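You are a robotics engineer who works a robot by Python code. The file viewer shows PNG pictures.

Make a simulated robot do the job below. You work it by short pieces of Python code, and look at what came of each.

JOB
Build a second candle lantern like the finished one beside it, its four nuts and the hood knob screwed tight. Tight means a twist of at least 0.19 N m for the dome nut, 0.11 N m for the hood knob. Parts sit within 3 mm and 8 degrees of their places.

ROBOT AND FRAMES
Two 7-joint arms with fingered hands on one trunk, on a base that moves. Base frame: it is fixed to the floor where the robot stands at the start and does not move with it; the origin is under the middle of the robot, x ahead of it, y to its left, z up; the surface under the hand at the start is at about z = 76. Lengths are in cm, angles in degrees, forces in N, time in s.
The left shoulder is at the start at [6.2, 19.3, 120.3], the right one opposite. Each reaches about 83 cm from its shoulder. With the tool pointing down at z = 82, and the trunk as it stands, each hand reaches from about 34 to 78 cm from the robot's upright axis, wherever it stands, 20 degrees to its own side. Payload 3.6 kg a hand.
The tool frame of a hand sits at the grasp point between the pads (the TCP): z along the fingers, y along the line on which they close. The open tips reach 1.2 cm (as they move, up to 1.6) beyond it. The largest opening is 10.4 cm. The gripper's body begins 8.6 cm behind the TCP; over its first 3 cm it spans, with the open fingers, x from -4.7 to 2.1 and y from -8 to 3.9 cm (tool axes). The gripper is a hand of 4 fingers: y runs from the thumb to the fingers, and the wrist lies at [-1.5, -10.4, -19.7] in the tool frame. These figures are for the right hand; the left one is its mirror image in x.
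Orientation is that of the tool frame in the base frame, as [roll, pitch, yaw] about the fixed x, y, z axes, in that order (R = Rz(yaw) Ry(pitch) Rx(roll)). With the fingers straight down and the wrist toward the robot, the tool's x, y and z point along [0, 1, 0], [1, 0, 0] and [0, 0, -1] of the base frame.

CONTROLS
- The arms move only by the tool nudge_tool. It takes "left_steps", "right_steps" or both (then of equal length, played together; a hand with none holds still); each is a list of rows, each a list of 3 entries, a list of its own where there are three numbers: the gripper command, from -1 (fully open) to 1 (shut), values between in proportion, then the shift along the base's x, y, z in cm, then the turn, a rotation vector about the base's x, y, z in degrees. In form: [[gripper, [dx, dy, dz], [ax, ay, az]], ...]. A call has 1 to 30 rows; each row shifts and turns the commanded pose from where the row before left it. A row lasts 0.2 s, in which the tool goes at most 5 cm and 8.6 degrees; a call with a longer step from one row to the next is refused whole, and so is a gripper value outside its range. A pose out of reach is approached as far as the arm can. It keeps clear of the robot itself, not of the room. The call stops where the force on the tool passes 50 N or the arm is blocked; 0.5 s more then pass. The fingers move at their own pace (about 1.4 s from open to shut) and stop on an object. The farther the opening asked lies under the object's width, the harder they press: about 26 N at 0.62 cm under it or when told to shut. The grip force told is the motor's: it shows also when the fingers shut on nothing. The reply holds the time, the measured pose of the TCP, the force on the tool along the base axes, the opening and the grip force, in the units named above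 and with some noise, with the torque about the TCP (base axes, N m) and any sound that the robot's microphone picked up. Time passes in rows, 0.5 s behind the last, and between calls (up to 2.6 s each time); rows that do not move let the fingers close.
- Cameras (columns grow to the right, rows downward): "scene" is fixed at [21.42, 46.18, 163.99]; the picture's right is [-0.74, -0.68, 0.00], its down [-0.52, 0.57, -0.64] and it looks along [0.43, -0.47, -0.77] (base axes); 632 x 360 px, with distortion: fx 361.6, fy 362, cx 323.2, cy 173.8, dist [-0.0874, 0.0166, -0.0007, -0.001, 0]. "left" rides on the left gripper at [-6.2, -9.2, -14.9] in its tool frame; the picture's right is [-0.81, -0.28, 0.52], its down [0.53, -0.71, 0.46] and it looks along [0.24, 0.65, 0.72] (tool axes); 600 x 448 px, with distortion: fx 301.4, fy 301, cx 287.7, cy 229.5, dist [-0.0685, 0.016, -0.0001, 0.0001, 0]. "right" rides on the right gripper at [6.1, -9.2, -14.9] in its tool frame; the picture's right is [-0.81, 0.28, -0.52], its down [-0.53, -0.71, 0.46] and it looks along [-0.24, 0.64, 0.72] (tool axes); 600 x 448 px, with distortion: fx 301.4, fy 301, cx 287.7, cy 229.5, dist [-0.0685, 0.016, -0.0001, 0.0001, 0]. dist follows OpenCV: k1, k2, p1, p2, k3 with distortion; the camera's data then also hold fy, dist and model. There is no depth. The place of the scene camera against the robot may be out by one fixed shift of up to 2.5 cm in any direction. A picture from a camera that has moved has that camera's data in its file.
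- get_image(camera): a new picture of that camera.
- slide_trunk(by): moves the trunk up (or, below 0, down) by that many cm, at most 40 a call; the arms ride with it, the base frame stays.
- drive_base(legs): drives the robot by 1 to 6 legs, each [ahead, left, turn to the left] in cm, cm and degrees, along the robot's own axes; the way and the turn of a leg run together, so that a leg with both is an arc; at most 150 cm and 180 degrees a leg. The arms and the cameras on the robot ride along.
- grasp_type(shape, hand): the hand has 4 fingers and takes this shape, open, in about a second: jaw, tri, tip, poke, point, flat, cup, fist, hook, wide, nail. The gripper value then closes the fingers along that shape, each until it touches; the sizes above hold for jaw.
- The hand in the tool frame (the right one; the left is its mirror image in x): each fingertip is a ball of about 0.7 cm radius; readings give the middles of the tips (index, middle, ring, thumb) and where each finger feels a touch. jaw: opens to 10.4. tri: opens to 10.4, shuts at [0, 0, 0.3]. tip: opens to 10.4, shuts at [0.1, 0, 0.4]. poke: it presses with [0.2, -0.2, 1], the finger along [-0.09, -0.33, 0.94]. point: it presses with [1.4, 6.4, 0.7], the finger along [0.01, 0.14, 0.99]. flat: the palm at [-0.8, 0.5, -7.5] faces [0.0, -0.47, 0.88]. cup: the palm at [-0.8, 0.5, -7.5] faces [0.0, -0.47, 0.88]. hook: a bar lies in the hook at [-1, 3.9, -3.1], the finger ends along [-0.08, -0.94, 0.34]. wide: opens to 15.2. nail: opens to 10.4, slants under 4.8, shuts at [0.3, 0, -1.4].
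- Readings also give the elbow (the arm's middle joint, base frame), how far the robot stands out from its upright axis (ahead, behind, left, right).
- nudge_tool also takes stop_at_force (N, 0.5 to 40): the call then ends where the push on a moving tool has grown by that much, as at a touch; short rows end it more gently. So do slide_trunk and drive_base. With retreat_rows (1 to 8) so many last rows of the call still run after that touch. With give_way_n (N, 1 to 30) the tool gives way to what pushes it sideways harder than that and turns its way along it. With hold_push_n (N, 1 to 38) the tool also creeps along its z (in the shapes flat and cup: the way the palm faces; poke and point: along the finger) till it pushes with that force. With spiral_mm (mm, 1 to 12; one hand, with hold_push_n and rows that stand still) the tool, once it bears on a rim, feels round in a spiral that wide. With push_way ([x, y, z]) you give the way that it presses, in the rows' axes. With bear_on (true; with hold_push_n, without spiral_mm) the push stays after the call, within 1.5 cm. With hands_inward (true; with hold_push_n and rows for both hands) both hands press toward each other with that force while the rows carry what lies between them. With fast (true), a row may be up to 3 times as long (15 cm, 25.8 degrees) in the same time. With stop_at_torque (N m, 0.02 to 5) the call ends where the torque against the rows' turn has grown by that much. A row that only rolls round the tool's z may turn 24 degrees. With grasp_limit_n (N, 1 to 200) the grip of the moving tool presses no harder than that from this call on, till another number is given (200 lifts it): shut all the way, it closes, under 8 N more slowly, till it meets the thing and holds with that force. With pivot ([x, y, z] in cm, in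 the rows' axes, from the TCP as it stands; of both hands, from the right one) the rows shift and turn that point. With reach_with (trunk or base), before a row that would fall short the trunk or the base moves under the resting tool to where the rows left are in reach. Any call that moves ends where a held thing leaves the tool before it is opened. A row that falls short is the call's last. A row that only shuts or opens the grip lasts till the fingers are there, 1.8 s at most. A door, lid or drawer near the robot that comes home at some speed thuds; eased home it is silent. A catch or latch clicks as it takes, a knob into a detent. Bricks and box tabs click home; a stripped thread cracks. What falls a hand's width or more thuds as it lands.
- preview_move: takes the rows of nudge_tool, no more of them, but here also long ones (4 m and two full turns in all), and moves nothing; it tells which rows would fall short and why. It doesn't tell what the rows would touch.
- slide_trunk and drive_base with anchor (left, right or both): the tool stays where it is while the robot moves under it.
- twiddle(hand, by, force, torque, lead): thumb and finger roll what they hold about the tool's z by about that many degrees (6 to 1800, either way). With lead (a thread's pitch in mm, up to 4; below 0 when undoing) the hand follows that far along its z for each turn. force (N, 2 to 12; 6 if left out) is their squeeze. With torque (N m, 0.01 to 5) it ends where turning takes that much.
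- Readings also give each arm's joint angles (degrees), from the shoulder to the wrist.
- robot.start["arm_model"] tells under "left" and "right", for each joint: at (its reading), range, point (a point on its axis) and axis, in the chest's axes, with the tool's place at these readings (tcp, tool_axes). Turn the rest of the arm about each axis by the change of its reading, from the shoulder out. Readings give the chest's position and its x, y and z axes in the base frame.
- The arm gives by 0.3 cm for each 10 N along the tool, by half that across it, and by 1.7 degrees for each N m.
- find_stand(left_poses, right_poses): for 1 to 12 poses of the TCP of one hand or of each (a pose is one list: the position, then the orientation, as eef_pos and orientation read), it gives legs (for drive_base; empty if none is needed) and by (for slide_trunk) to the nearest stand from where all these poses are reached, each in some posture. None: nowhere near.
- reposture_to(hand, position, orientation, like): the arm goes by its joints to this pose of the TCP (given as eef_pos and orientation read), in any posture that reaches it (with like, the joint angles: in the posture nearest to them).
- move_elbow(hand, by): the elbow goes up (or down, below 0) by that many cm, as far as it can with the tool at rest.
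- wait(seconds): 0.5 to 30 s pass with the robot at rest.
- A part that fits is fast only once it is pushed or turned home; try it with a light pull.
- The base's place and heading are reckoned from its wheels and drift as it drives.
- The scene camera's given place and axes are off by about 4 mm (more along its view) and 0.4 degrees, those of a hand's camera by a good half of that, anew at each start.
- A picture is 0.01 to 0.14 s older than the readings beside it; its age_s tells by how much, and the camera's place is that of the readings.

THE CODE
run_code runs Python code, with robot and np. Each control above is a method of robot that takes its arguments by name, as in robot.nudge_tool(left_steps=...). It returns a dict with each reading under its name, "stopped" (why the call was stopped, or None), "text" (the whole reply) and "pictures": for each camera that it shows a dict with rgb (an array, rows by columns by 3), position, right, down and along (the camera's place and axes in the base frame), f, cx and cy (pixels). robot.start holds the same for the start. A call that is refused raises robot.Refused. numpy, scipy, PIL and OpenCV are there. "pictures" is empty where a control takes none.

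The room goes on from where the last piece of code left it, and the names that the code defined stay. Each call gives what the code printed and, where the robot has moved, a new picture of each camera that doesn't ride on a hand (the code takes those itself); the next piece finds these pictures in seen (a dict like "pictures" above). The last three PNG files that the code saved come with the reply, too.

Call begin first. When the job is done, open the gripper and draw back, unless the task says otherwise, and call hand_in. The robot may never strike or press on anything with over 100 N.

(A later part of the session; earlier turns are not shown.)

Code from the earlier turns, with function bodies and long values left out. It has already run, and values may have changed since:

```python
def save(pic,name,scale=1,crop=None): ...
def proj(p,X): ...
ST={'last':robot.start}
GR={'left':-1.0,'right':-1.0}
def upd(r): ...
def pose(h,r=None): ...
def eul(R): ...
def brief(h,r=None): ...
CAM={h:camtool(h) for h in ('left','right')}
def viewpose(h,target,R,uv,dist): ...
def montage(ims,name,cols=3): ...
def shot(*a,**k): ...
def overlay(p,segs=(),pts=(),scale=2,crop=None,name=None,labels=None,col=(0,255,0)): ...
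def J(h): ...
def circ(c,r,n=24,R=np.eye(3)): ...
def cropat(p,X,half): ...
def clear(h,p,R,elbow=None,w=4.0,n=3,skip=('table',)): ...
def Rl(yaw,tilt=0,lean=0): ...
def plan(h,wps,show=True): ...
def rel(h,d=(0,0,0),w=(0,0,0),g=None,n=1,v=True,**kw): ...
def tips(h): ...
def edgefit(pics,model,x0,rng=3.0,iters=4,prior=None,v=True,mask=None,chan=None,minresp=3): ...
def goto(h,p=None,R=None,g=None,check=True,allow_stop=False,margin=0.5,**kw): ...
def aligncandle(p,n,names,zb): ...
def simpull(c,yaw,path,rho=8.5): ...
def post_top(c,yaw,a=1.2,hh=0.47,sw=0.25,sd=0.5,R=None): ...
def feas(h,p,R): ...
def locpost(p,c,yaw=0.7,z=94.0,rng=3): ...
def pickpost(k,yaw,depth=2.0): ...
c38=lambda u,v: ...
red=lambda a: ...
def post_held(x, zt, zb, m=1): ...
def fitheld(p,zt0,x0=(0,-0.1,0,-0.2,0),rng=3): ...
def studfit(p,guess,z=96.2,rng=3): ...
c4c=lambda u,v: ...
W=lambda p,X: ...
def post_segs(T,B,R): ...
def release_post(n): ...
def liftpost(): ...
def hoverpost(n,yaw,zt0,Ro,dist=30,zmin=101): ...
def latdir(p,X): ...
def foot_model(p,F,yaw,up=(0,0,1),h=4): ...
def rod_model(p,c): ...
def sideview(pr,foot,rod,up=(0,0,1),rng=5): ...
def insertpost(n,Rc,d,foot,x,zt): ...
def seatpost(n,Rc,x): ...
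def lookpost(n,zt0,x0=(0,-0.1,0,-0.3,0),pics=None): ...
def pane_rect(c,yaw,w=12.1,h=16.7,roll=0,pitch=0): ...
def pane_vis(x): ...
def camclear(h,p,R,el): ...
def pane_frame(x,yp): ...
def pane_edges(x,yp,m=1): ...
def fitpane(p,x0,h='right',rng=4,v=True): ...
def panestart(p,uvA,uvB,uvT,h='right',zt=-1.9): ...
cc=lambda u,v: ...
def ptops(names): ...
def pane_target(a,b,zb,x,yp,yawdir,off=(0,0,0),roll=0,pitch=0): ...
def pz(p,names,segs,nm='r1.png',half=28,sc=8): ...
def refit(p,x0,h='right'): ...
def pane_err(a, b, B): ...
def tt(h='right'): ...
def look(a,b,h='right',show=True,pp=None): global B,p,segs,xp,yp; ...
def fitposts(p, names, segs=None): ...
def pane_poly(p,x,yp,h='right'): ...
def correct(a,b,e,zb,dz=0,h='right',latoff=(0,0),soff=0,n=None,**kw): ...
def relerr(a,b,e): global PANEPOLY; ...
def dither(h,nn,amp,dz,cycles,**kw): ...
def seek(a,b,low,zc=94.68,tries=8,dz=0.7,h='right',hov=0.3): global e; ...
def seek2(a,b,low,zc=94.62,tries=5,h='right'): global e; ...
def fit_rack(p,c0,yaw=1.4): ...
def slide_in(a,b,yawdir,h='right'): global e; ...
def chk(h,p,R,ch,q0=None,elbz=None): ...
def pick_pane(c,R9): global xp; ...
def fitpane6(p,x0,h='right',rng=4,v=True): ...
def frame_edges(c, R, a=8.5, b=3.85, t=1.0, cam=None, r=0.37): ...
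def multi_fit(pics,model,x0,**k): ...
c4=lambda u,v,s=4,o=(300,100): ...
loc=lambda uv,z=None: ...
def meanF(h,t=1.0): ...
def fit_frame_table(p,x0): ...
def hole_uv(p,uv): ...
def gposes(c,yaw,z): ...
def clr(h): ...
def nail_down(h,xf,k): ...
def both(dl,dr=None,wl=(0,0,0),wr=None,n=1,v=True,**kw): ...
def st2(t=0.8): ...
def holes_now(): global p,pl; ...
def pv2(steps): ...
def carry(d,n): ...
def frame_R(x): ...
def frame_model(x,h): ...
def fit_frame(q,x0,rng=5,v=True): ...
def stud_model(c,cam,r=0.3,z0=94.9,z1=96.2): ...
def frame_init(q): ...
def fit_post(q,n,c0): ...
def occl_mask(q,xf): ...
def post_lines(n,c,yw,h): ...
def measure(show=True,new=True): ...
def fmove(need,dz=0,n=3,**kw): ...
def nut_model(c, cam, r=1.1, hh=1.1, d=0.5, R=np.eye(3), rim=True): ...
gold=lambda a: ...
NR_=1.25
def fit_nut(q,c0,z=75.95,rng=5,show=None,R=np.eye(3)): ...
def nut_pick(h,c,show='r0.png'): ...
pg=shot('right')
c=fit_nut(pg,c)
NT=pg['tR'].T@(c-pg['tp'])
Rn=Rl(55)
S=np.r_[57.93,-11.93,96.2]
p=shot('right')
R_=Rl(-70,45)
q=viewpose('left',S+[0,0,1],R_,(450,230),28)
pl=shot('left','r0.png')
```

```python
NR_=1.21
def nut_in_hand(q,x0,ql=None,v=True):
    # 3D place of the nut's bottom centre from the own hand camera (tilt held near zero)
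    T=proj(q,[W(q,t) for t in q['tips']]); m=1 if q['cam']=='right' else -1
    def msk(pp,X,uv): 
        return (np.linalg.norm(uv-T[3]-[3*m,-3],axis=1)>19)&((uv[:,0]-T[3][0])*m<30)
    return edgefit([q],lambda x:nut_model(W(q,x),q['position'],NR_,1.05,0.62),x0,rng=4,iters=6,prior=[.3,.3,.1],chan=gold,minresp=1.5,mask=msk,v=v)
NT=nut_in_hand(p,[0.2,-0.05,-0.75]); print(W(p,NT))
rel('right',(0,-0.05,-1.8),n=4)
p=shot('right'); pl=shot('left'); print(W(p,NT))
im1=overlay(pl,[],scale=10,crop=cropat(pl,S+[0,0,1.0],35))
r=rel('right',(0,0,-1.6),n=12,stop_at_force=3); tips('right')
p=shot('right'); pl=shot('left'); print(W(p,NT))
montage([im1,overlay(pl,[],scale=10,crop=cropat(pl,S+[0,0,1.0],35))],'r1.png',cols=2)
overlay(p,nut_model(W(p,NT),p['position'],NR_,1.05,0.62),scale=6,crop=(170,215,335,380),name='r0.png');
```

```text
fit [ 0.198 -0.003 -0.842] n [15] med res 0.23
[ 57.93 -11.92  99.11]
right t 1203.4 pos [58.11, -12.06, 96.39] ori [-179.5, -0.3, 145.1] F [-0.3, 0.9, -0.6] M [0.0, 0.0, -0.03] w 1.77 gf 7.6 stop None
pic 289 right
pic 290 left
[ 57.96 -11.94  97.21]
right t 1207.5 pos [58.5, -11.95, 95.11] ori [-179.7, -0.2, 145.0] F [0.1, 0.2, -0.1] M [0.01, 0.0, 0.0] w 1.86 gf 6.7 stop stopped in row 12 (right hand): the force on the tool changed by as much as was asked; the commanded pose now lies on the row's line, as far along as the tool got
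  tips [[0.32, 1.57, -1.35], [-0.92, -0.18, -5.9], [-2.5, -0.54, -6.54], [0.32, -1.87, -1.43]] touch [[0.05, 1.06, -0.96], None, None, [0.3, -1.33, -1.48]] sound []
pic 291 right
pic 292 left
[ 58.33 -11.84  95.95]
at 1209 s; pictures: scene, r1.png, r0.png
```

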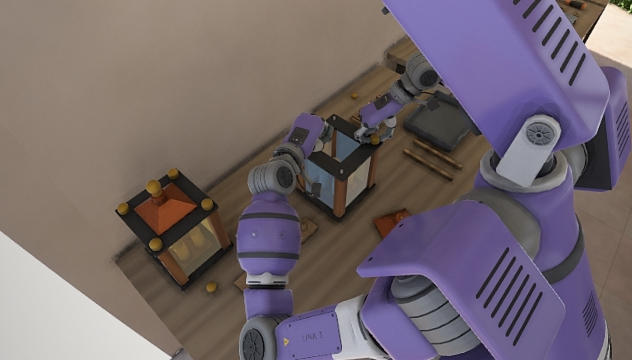

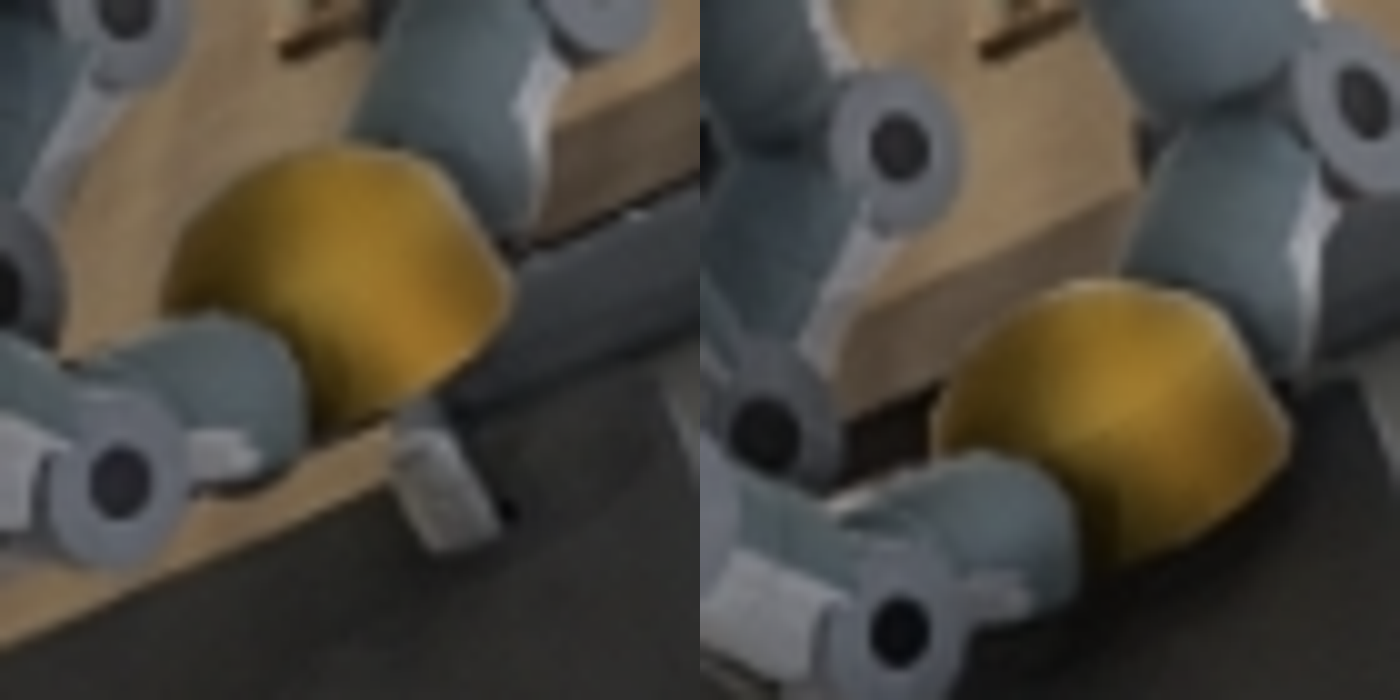

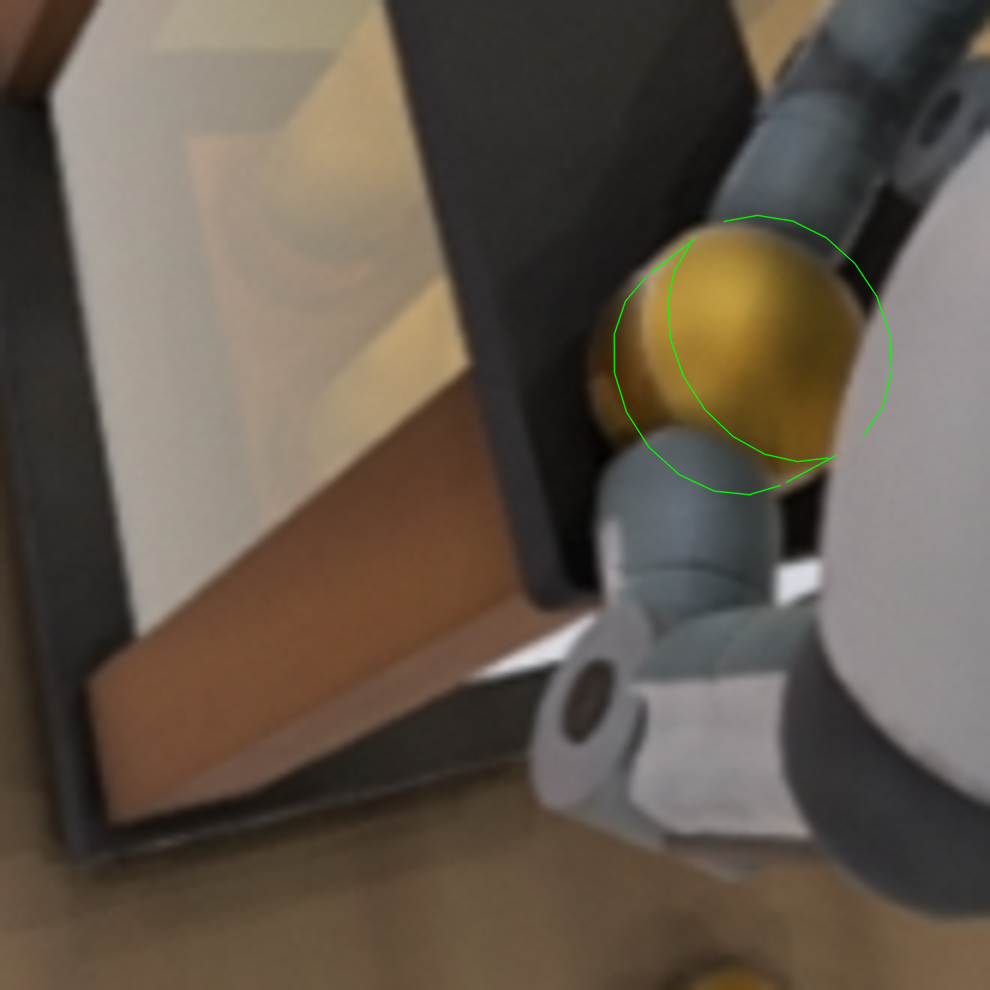

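```python
def tw(h,by,**k):
    r=upd(robot.twiddle(hand=h,by=by,**k)); 
    print([l for l in r['text'].split('\n') if not l.startswith(('left_','right_','trunk','robot','stands','chest'))]); brief(h); tips(h); return r
pl0=pl
r=tw('right',360,force=6,torque=0.25,lead=0.6)
p=shot('right'); pl=shot('left')
montage([overlay(q,[circ(np.r_[S[:2],95.42],1.21)],scale=10,crop=cropat(pl,S+[0,0,0.5],35)) for q in (pl0,pl)],'r1.png',cols=2)
overlay(p,[],scale=6,crop=(170,215,335,380),name='r0.png');
```

```text
['time_s: 1232.9', 'stops so far: 1, the hardest at 62 N', 'fingers rolled: 359.0', 'strokes: 12']
right t 1232.9 pos [58.19, -12.1, 94.96] ori [-179.7, 0.2, 145.0] F [0.3, 0.4, 0.0] M [-0.01, 0.02, -0.01] w 2.55 gf 0.1 stop None
  tips [[0.83, 1.99, -1.49], [-0.93, -0.3, -5.18], [-2.54, -0.67, -5.91], [-0.3, -2.12, -1.37]] touch None sound []
pic 293 right
pic 294 left
at 1234 s; pictures: scene, r1.png, r0.png
```

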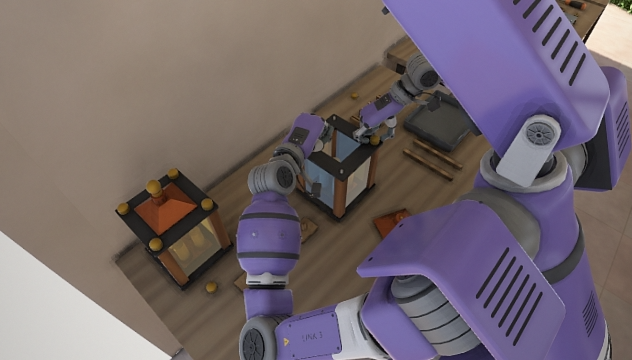

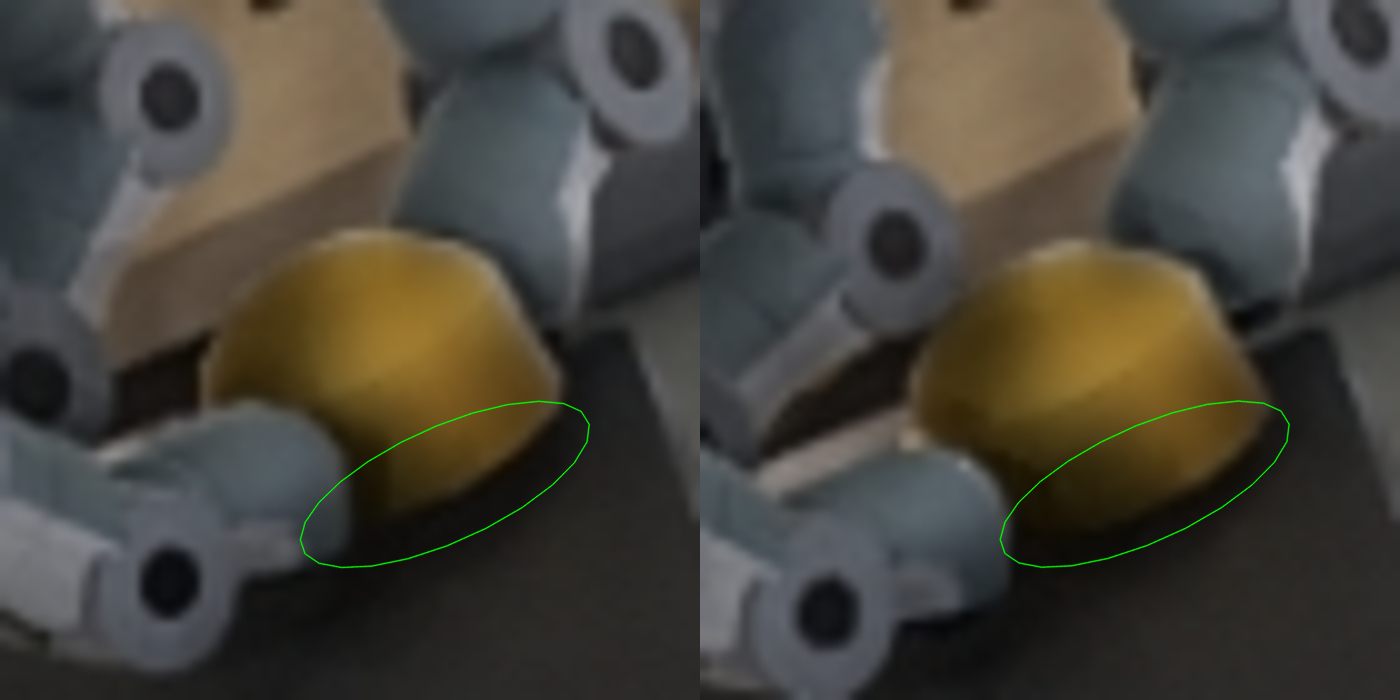

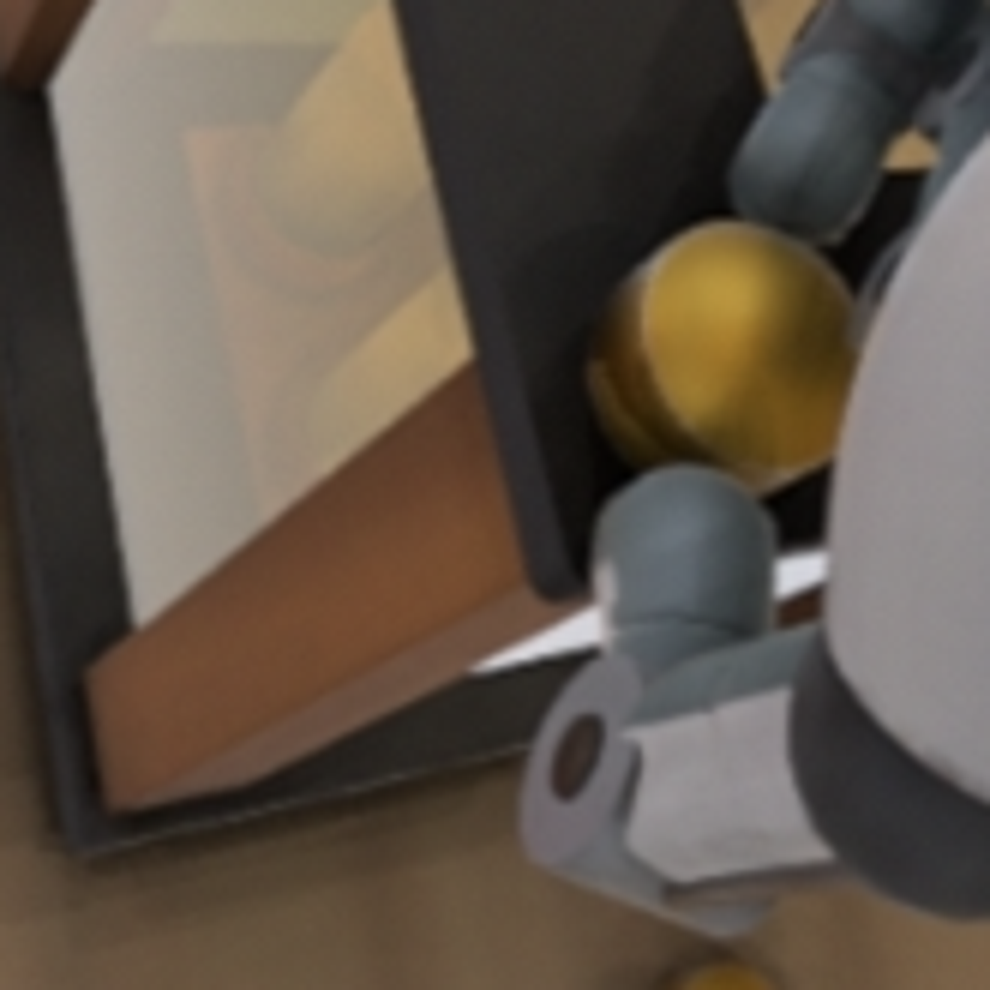

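```python
pl1=pl
r=tw('right',900,force=8,torque=0.26,lead=0.3)
p=shot('right'); pl=shot('left')
montage([overlay(q,[circ(np.r_[S[:2],95.42],1.21)],scale=10,crop=cropat(pl,S+[0,0,0.5],35)) for q in (pl1,pl)],'r1.png',cols=2)
```

```text
['time_s: 1310.0', 'stops so far: 1, the hardest at 62 N', 'fingers rolled: 900.0', 'strokes: 26']
right t 1310.0 pos [56.24, -13.53, 93.91] ori [179.4, 1.5, 39.1] F [-0.8, -1.0, -0.2] M [-0.01, 0.01, -0.02] w 4.94 gf 0.0 stop None
  tips [[0.12, 3.18, -1.3], [-0.88, -0.43, -4.67], [-2.44, -0.74, -5.57], [0.08, -3.3, -1.26]] touch None sound []
pic 295 right
pic 296 left
at 1311 s; pictures: scene, r1.png
```

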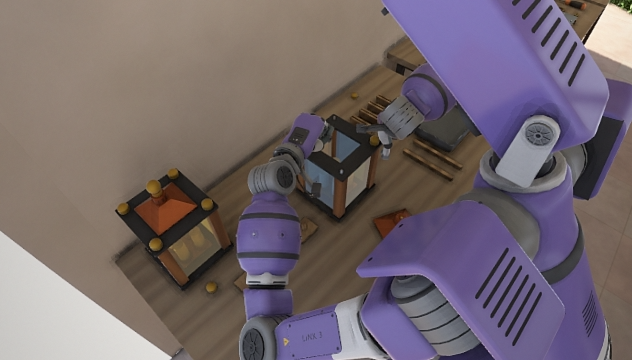

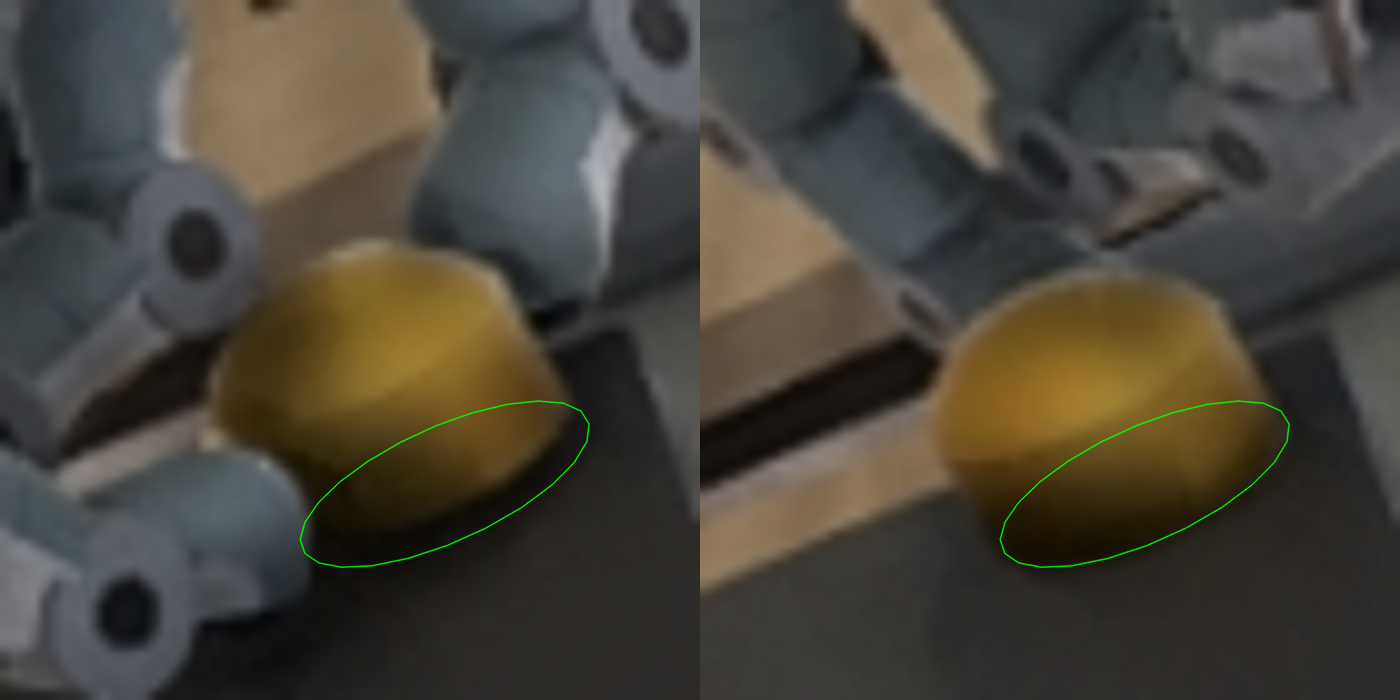

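```python
print(r['text'])
save(p,'r0.png',2,None); save(pl,'r1.png',2,None); clr('right')
```

```text
time_s: 1310.0
left_eef_pos: [64.94, 0.41, 102.4]
left_orientation: [135.0, 0.2, 19.9]
left_contact_force: [0.3, 0.4, -0.1]
left_mean force: [0.12, -0.17, -0.16]
left_moment: [-0.03, -0.01, -0.01]
left_gripper_width: 0.02
left_finger_force: 0.0
left_shape: fist
left_fingertips: [[-0.51, -0.54, -5.82], [0.98, -0.69, -5.73], [2.54, -0.94, -6.29], [-2.02, 1.79, -2.03]]
left_joint angles: [53.9, 30.4, -38.5, 110.9, 83.8, -37.9, -34.8]
left_elbow: [39.07, 39.85, 99.59]
right_eef_pos: [56.24, -13.53, 93.91]
right_orientation: [179.4, 1.5, 39.1]
right_contact_force: [-0.8, -1.0, -0.2]
right_mean force: [-0.46, -1.38, 0.2]
right_moment: [-0.01, 0.01, -0.02]
right_gripper_width: 4.94
right_finger_force: 0.0
right_shape: nail
right_fingertips: [[0.12, 3.18, -1.3], [-0.88, -0.43, -4.67], [-2.44, -0.74, -5.57], [0.08, -3.3, -1.26]]
right_joint angles: [100.1, 48.2, -96.5, 135.5, 48.0, -114.1, 134.7]
right_elbow: [45.27, -34.4, 116.85]
trunk travel left (down, up): [-45.2, 8.4]
robot x, y, heading: [17.29, 6.37, 0.0]
stands out: [51.2, 26.0, 40.9, 47.1]
chest position: [21.1, 6.24, 123.05]
chest axes: [[0.9209, 0.0014, -0.3897], [-0.0015, 1.0, 0.0], [0.3897, 0.0006, 0.9209]]
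stops so far: 1, the hardest at 62 N
fingers rolled: 900.0
strokes: 26
   clear [('thumb-lantern', 0.6), ('index-lantern', 1.7), ('thumb-rodNR', 2.4)]
at 1311 s; pictures: r0.png, r1.png
```

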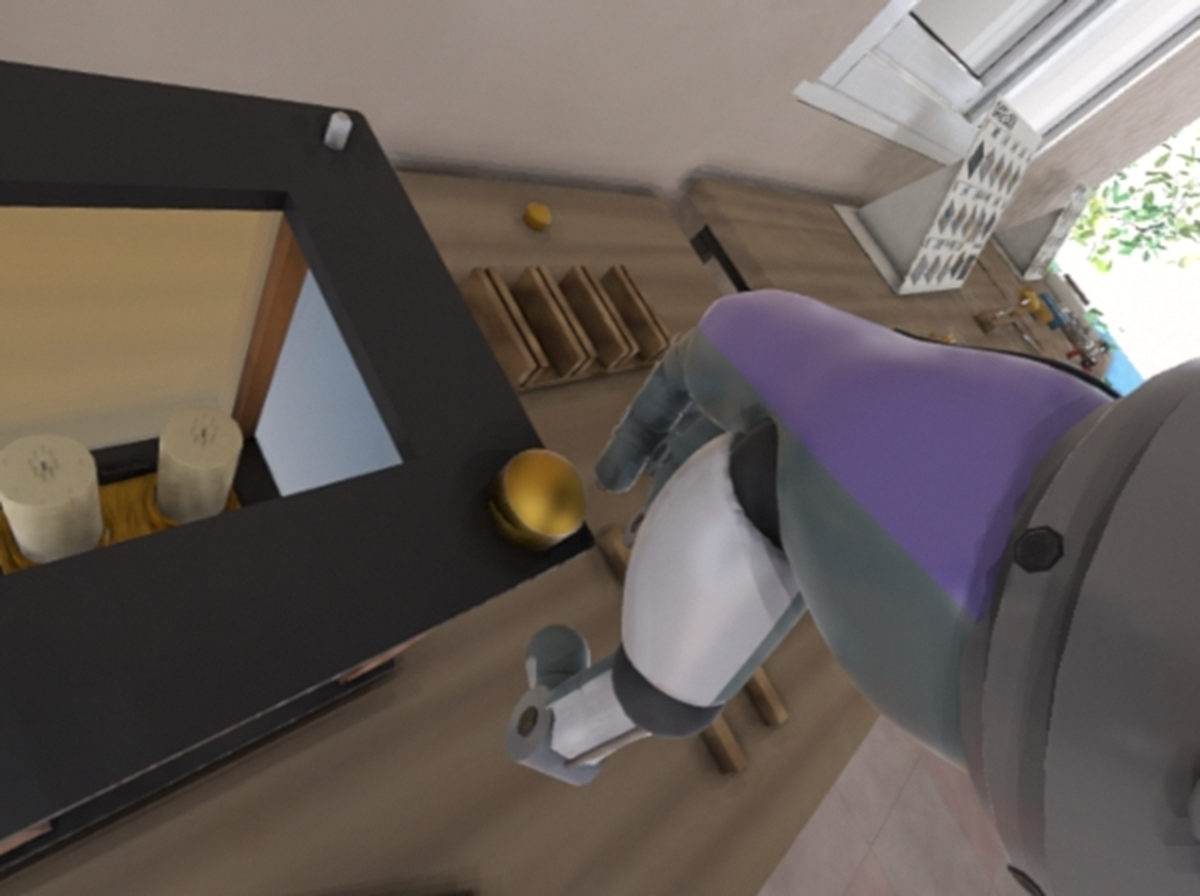

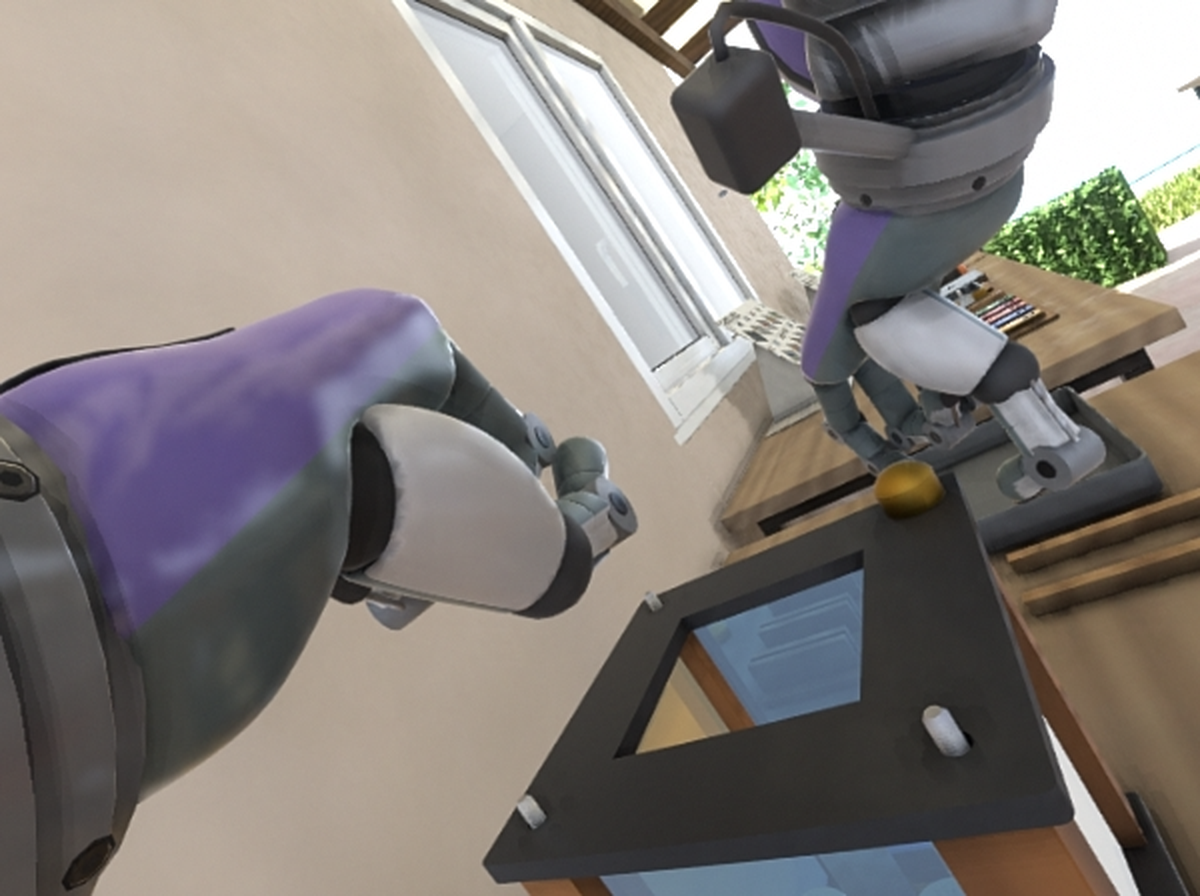

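```python
GR['right']=0.05
rel('right',(0,0,5.5),n=6,stop_at_force=5)
rel('right',g=0.36,n=1,v=False)
Rn=Rl(70); NM=np.array([0.22,-0.06,0])
goto('right',(57.5,-12.5,99.5),Rl(10),astep=6); goto('right',np.r_[S[:2],98]-Rn@NM,Rn,astep=6,margin=None); J('right')
p=shot('right'); c=fit_nut(p,S,z=95.4,show='r0.png'); print(c,p['tR'].T@(c-p['tp']))
```

```text
right t 1313.6 pos [56.02, -13.43, 99.38] ori [179.3, 1.5, 39.1] F [-0.5, -0.8, -0.6] M [0.01, 0.0, 0.02] w 4.94 gf 0.0 stop None
right t 1318.3 pos [57.59, -12.51, 99.46] ori [179.9, 0.3, 100.1] F [0.4, -0.4, -0.3] M [0.0, -0.01, 0.03] w 3.38 gf 0.0 stop None
right t 1321.1 pos [58.34, -11.96, 97.92] ori [179.8, 0.1, 159.9] F [0.5, 0.6, 0.2] M [-0.02, 0.03, -0.02] w 3.38 gf 0.2 stop None
  J [122.7, 71.5, -109.7, 120.8, 104.7, -45.4, -29.4] elbow [35.36, -41.59, 123.29]
pic 297 right
fit [ 58.    -11.875] n [22] med res 0.39
[ 58.   -11.88  95.4 ] [ 0.35 -0.05  2.53]
at 1322 s; pictures: scene, r0.png
```

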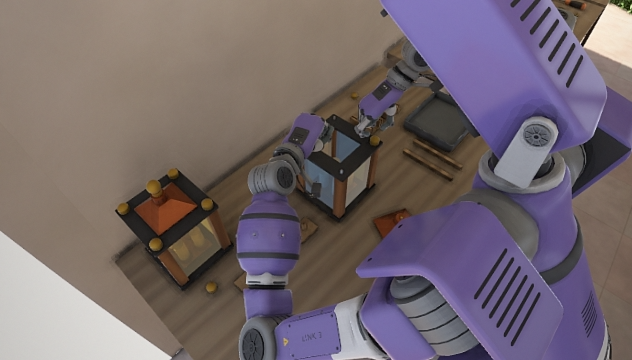

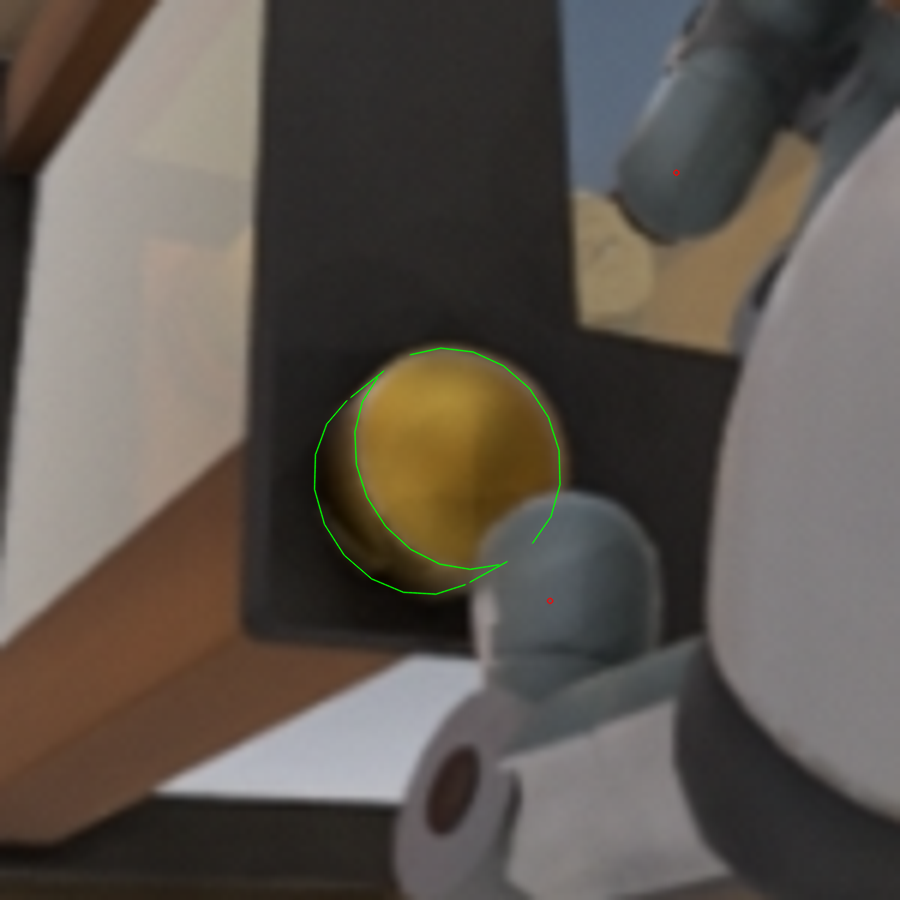

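```python
NR_=1.24
def around(h,c,ztop=95.4,back=0.12,show='r0.png'):
    m=1 if h=='right' else -1; nm=np.array([0.25*m,-0.06,0])
    p0,R0=pose(h); d=c-(p0+R0@nm); d[2]=ztop+0.5-p0[2]
    rel(h,d,n=4,stop_at_force=4,v=False)
    for it in range(2):
        q=shot(h); c=fit_nut(q,c,z=ztop); t=q['tR'].T@(c-q['tp']); print('nut in tool',t)
        d=q['tR']@((t-nm)*[1,1,0]); d[2]=0
        if it==0:
            rel(h,d+[0,0,-0.5],n=3,v=False,stop_at_force=4)
            rel(h,(0,0,-1.2),n=8,stop_at_force=3); rel(h,(0,0,back),n=1,v=False)
        elif np.linalg.norm(d)>0.1: rel(h,d,n=2,v=False)
    q=shot(h); c=fit_nut(q,c,z=ztop,show=show); print('nut in tool',q['tR'].T@(c-q['tp']))
    return c
def mom(h,k=4):
    M=[];F=[]
    for i in range(k):
        r=upd(robot.wait(seconds=0.5)); M.append(r[h+'_moment']); F.append(r[h+'_mean force'])
    return np.mean(F,0),np.mean(M,0)
c=around('right',c)
F0,M0=mom('right'); print(F0,M0)
rel('right',g=1,n=1,grasp_limit_n=24,v=False); rel('right',n=3); tips('right')
print(mom('right'))
p=shot('right'); overlay(p,[],scale=6,crop=(170,215,335,380),name='r1.png');
```

```text
pic 298 right
fit [ 58.05  -11.874] n [20] med res 0.29
nut in tool [ 0.11 -0.13  0.52]
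right t 1326.7 pos [58.28, -11.89, 94.76] ori [179.8, -0.2, 159.9] F [1.0, -0.1, 1.5] M [0.0, -0.03, -0.02] w 3.38 gf 0.0 stop stopped in row 8 (right hand): the force on the tool changed by as much as was asked; the commanded pose now lies on the row's line, as far along as the tool got
pic 299 right
fit [ 58.025 -11.777] n [22] med res 0.57
nut in tool [ 0.47 -0.04 -0.59]
pic 300 right
fit [ 58.054 -11.728] n [19] med res 0.57
nut in tool [ 0.2   0.1  -0.73]
[0.1  0.03 0.03] [-0.02  0.02 -0.02]
right t 1332.7 pos [58.35, -11.99, 94.75] ori [179.8, -0.2, 159.7] F [3.6, -1.2, 1.0] M [0.08, -0.05, -0.07] w 1.67 gf 23.9 stop None
  tips [[0.63, 1.61, -1.33], [-0.78, -0.35, -5.63], [-2.44, -0.63, -6.43], [0.24, -1.8, -1.54]] touch [[0.21, 1.2, -0.87], None, None, [0.27, -1.32, -1.29]] sound []
(array([ 3.39, -0.84,  0.58]), array([ 0.1 , -0.02, -0.04]))
pic 301 right
at 1335 s; pictures: scene, r0.png, r1.png
```

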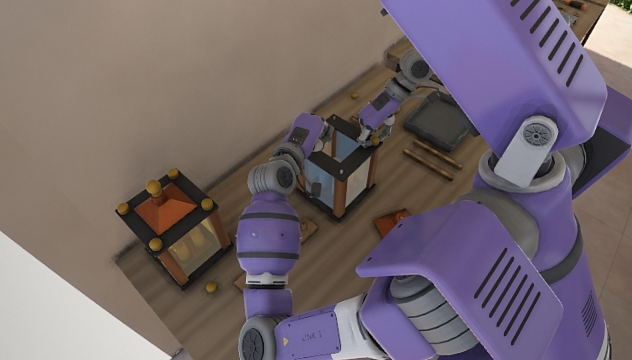

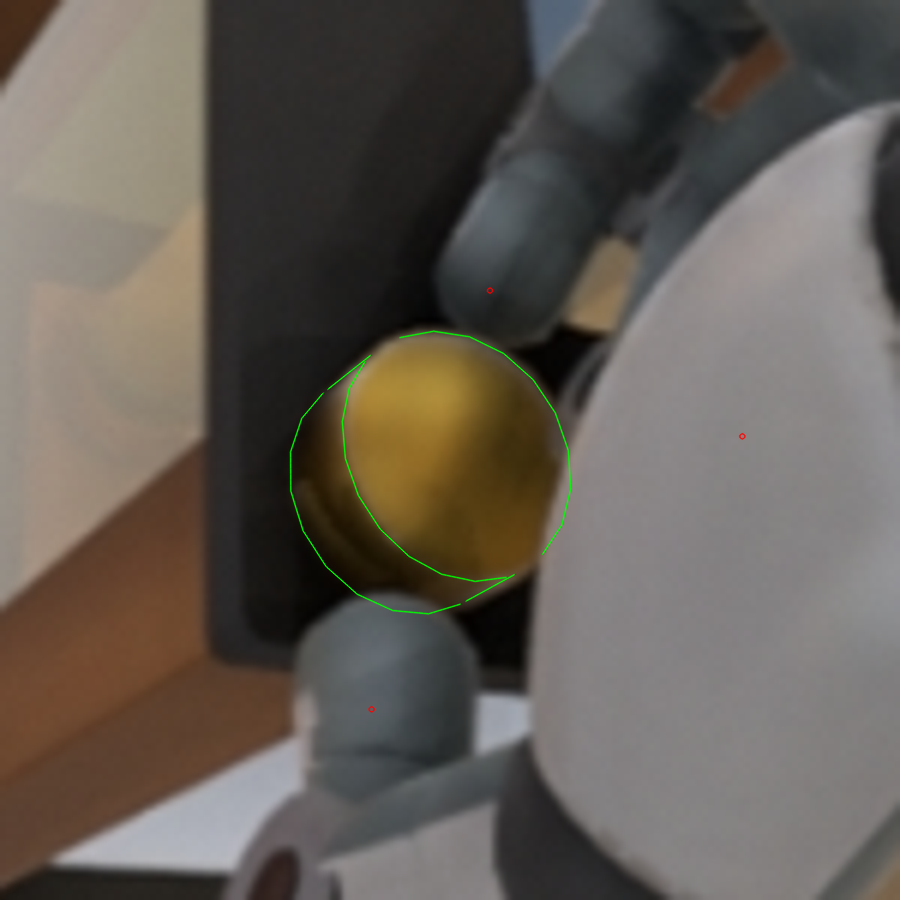

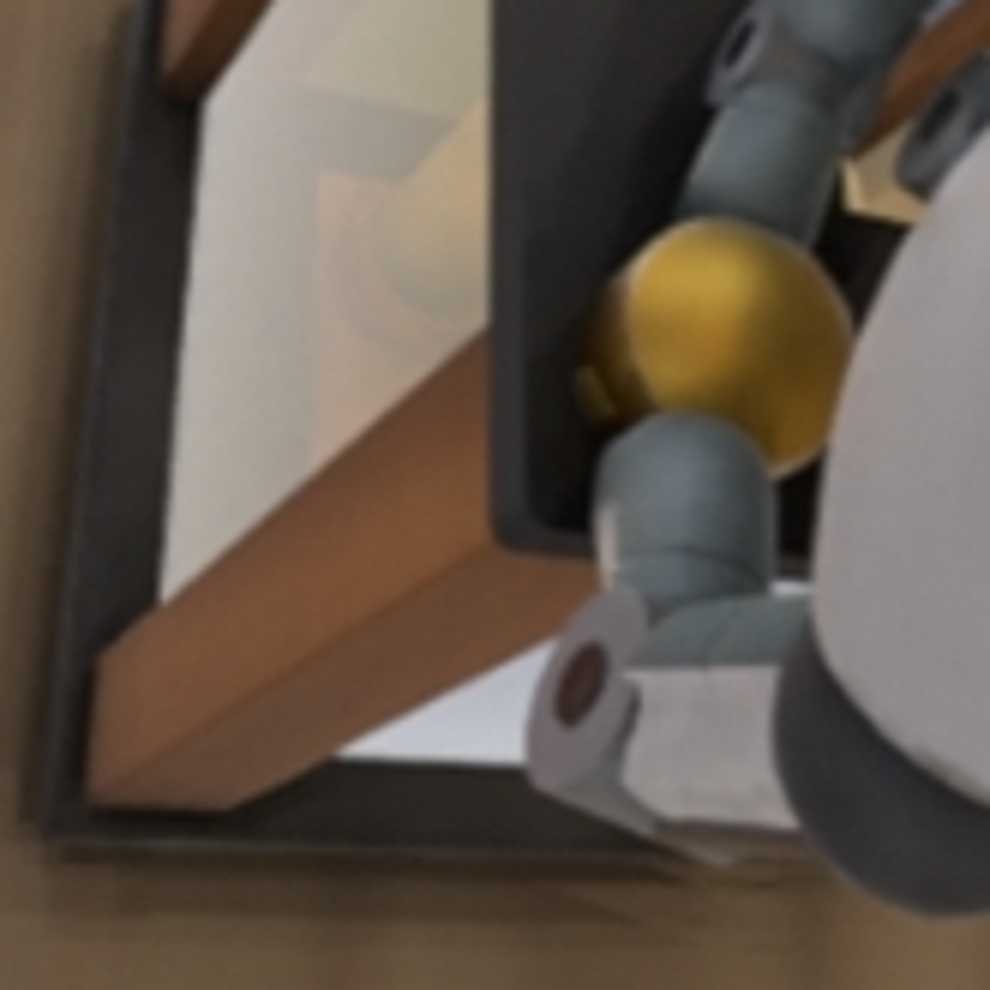

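```python
def turn_steps(h,target,M0,step=4,maxn=10,nm=None,k=3):
    m=1 if h=='right' else -1; nm=np.array([0.3*m,-0.06,-1.1]) if nm is None else nm
    out=[]
    for i in range(maxn):
        piv=pose(h)[1]@nm
        r=rel(h,(0,0,0),(0,0,-step),n=1,v=False,pivot=piv.tolist())
        F,M=mom(h,k); Mn=M-M0-np.cross(piv/100,F)
        t=ST['last'][h+'_fingertips']
        print(i,'yaw %.1f'%(eul(pose(h)[1])[2]),'F',F,'Mz %.3f'%Mn[2],'w',ST['last'][h+'_gripper_width'],'tips',t[0],t[3],ST['last'].get('sound') or r.get('sound') or '')
        out.append(Mn[2])
        if Mn[2]>target or r['stopped'] or np.linalg.norm(F)>10 or ST['last'][h+'_gripper_width']<1.2: break
    return out
M0=np.zeros(3)
o=turn_steps('right',0.27,M0,maxn=8)
```

```text
0 yaw 156.1 F [ 4.44 -2.54  0.06] Mz 0.138 w 1.64 tips [0.63, 1.61, -1.33] [0.3, -1.76, -1.49] 
1 yaw 152.2 F [ 4.54 -1.81 -0.14] Mz 0.184 w 1.63 tips [0.52, 1.58, -1.32] [0.45, -1.88, -1.48] 
2 yaw 148.5 F [ 4.43 -2.46  1.92] Mz 0.223 w 1.63 tips [0.52, 1.58, -1.32] [0.45, -1.88, -1.48] 
3 yaw 144.5 F [ 4.5  -3.03  2.1 ] Mz 0.193 w 1.63 tips [0.52, 1.58, -1.32] [0.45, -1.88, -1.48] 
4 yaw 139.8 F [ 4.25 -0.32  0.07] Mz 0.124 w 1.65 tips [0.71, 1.52, -1.3] [0.61, -1.86, -1.53] 
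5 yaw 136.4 F [ 1.4  -2.02  0.44] Mz 0.187 w 1.56 tips [0.4, 1.59, -1.32] [0.52, -1.83, -1.45] 
6 yaw 132.5 F [-0.01 -0.69  0.01] Mz 0.218 w 1.59 tips [0.29, 1.54, -1.21] [0.42, -1.82, -1.53] 
7 yaw 128.3 F [ 2.37  1.26 -0.14] Mz 0.244 w 1.62 tips [0.29, 1.54, -1.21] [0.23, -1.79, -1.55]
at 1352 s; pictures: scene
```

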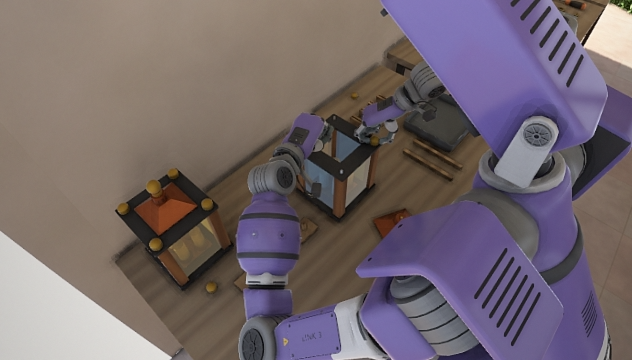

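```python
rel('right',g=0.36,n=1,v=False); rel('right',(0,0,4),n=3,v=False)
r=upd(robot.grasp_type(shape='tri',hand='right')); GR['right']=-1
rel('right',g=0.3,n=1,v=False); rel('right',n=2); tips('right')
Rn=Rl(75)
goto('right',np.r_[c[:2],99.0],Rn,margin=None,fine=1)
def around_tri(h,c,ztop=95.4,back=0.1,show='r0.png',nm=np.array([0,-0.05,0])):
    q=shot(h); c=fit_nut(q,c,z=ztop); t=q['tR'].T@(c-q['tp']); print('nut in tool',t)
    d=q['tR']@((t-nm)*[1,1,0]); d[2]=ztop+1.9-q['tp'][2]
    rel(h,d,n=4,v=False,stop_at_force=4)
    rel(h,(0,0,-1.3),n=9,stop_at_force=3); rel(h,(0,0,back),n=1,v=False)
    q=shot(h); c=fit_nut(q,c,z=ztop,show=show); t=q['tR'].T@(c-q['tp']); print('nut in tool',t)
    d=q['tR']@((t-nm)*[1,1,0]); d[2]=0
    if np.linalg.norm(d)>0.12: rel(h,d,n=2,v=False)
    return c
c=around_tri('right',c)
rel('right',g=1,n=1,grasp_limit_n=24,v=False); rel('right',n=3); tips('right')
print(mom('right'))
p=shot('right'); overlay(p,[],scale=6,crop=(170,215,335,380),name='r1.png');
```

```text
right t 1357.9 pos [58.1, -11.97, 98.88] ori [180.0, -0.4, 127.8] F [0.5, 0.4, 0.0] M [0.02, 0.02, -0.01] w 3.54 gf 0.2 stop None
  tips [[0.83, 2.5, 0.43], [-0.88, 2.53, 0.42], [-2.61, -0.68, -5.42], [0.04, -2.58, 0.27]] touch None sound []
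right t 1360.8 pos [58.02, -11.51, 99.13] ori [180.0, 0.0, 165.0] F [0.0, 0.1, -0.1] M [-0.01, 0.02, 0.02] w 3.54 gf 0.0 stop None
pic 302 right
fit [ 58.077 -11.995] n [16] med res 0.26
nut in tool [-0.18 -0.45  3.73]
right t 1364.6 pos [58.1, -12.06, 96.59] ori [179.9, 0.0, 165.0] F [-0.2, 0.1, 0.9] M [-0.01, -0.03, -0.01] w 3.56 gf 0.1 stop stopped in row 7 (right hand): the force on the tool changed by as much as was asked; the commanded pose now lies on the row's line, as far along as the tool got
pic 303 right
fit [ 58.232 -11.995] n [15] med res 0.69
nut in tool [-0.04  0.09  1.38]
right t 1369.0 pos [58.28, -11.83, 96.59] ori [179.9, -0.1, 165.0] F [1.1, -1.0, 0.6] M [0.07, -0.03, 0.03] w 1.6 gf 23.9 stop None
  tips [[0.71, 1.49, 0.36], [-0.87, 1.14, 0.22], [-2.44, -0.5, -6.53], [0.04, -1.68, 0.19]] touch [[0.82, 1.09, 0.4], [-0.65, 0.8, 0.42], None, [0.06, -1.2, 0.09]] sound []
(array([ 2.17, -0.62, -0.06]), array([ 0.06, -0.05, -0.03]))
pic 304 right
at 1372 s; pictures: scene, r0.png, r1.png
```

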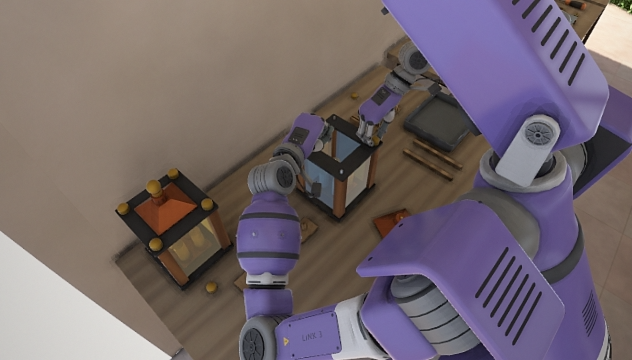

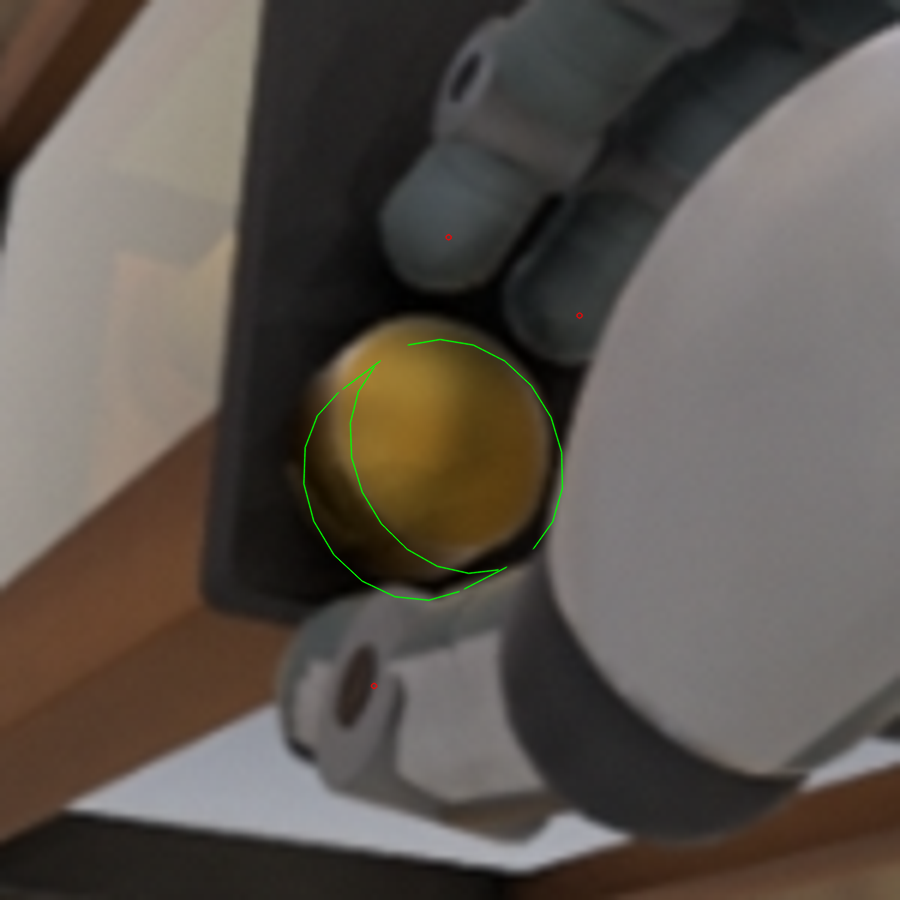

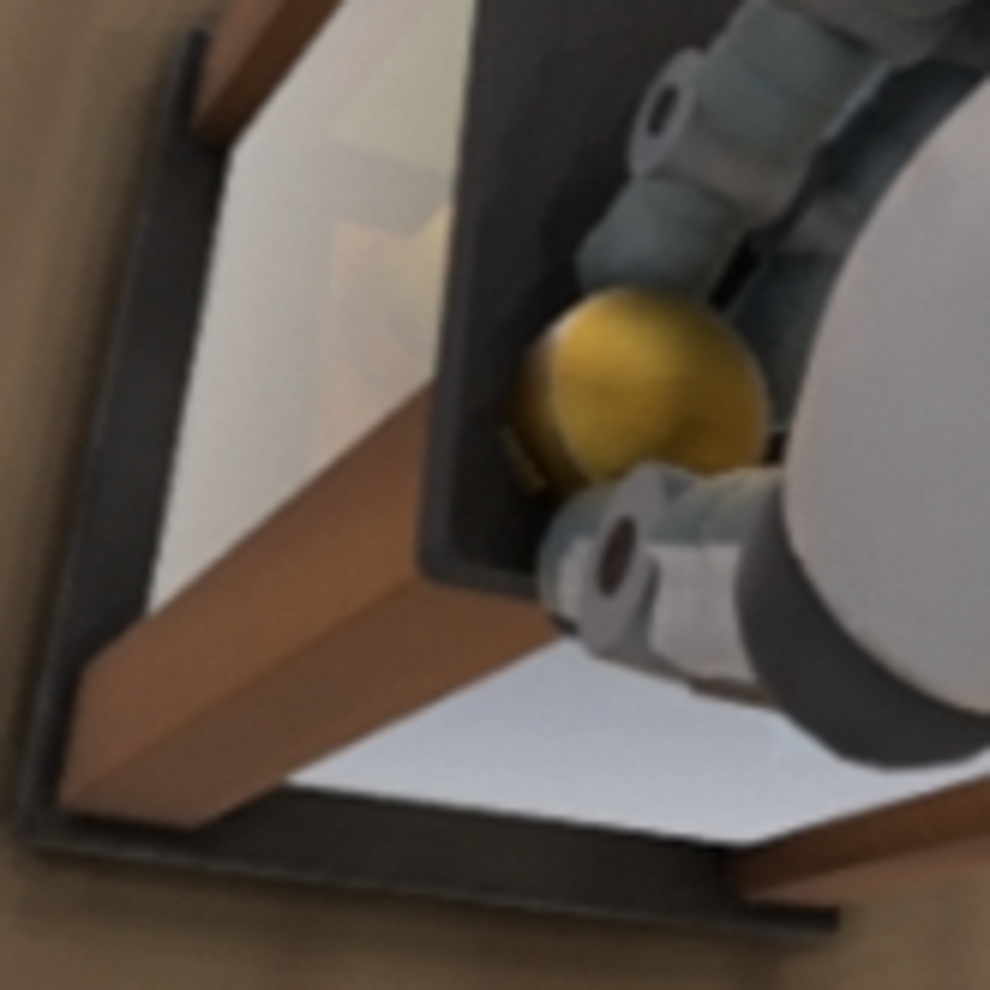

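```python
o=turn_steps('right',0.30,M0,maxn=7,step=3,nm=np.array([0.15,-0.05,0.3]))
tips('right')
```

```text
0 yaw 162.4 F [ 1.21 -2.48  0.14] Mz 0.036 w 1.61 tips [0.89, 1.44, 0.32] [0.04, -1.68, 0.19] 
1 yaw 159.6 F [ 1.83 -1.74  0.16] Mz 0.074 w 1.61 tips [0.82, 1.54, 0.3] [-0.02, -1.62, 0.19] 
2 yaw 156.5 F [ 3.98 -2.9  -0.07] Mz 0.082 w 1.54 tips [0.82, 1.54, 0.3] [-0.04, -1.64, 0.18] 
3 yaw 153.6 F [ 3.94 -1.69  0.11] Mz 0.135 w 1.51 tips [1.03, 1.54, 0.32] [0.04, -1.59, 0.23] 
4 yaw 150.6 F [ 4.29 -2.46 -0.08] Mz 0.231 w 1.45 tips [0.76, 1.6, 0.33] [0.04, -1.59, 0.23] 
5 yaw 147.4 F [ 3.77 -5.13 -0.05] Mz 0.270 w 1.44 tips [0.77, 1.58, 0.35] [0.04, -1.59, 0.23] 
6 yaw 144.8 F [ 4.19 -4.34  0.  ] Mz 0.245 w 1.42 tips [0.68, 1.55, 0.36] [0.04, -1.59, 0.23] 
  tips [[0.68, 1.55, 0.36], [-0.84, 0.98, 0.37], [-2.44, -0.5, -6.53], [0.04, -1.59, 0.23]] touch [[0.58, 1.27, 0.41], [-0.5, 0.66, 0.46], None, [0.1, -1.17, 0.15]] sound []
at 1386 s; pictures: scene
```

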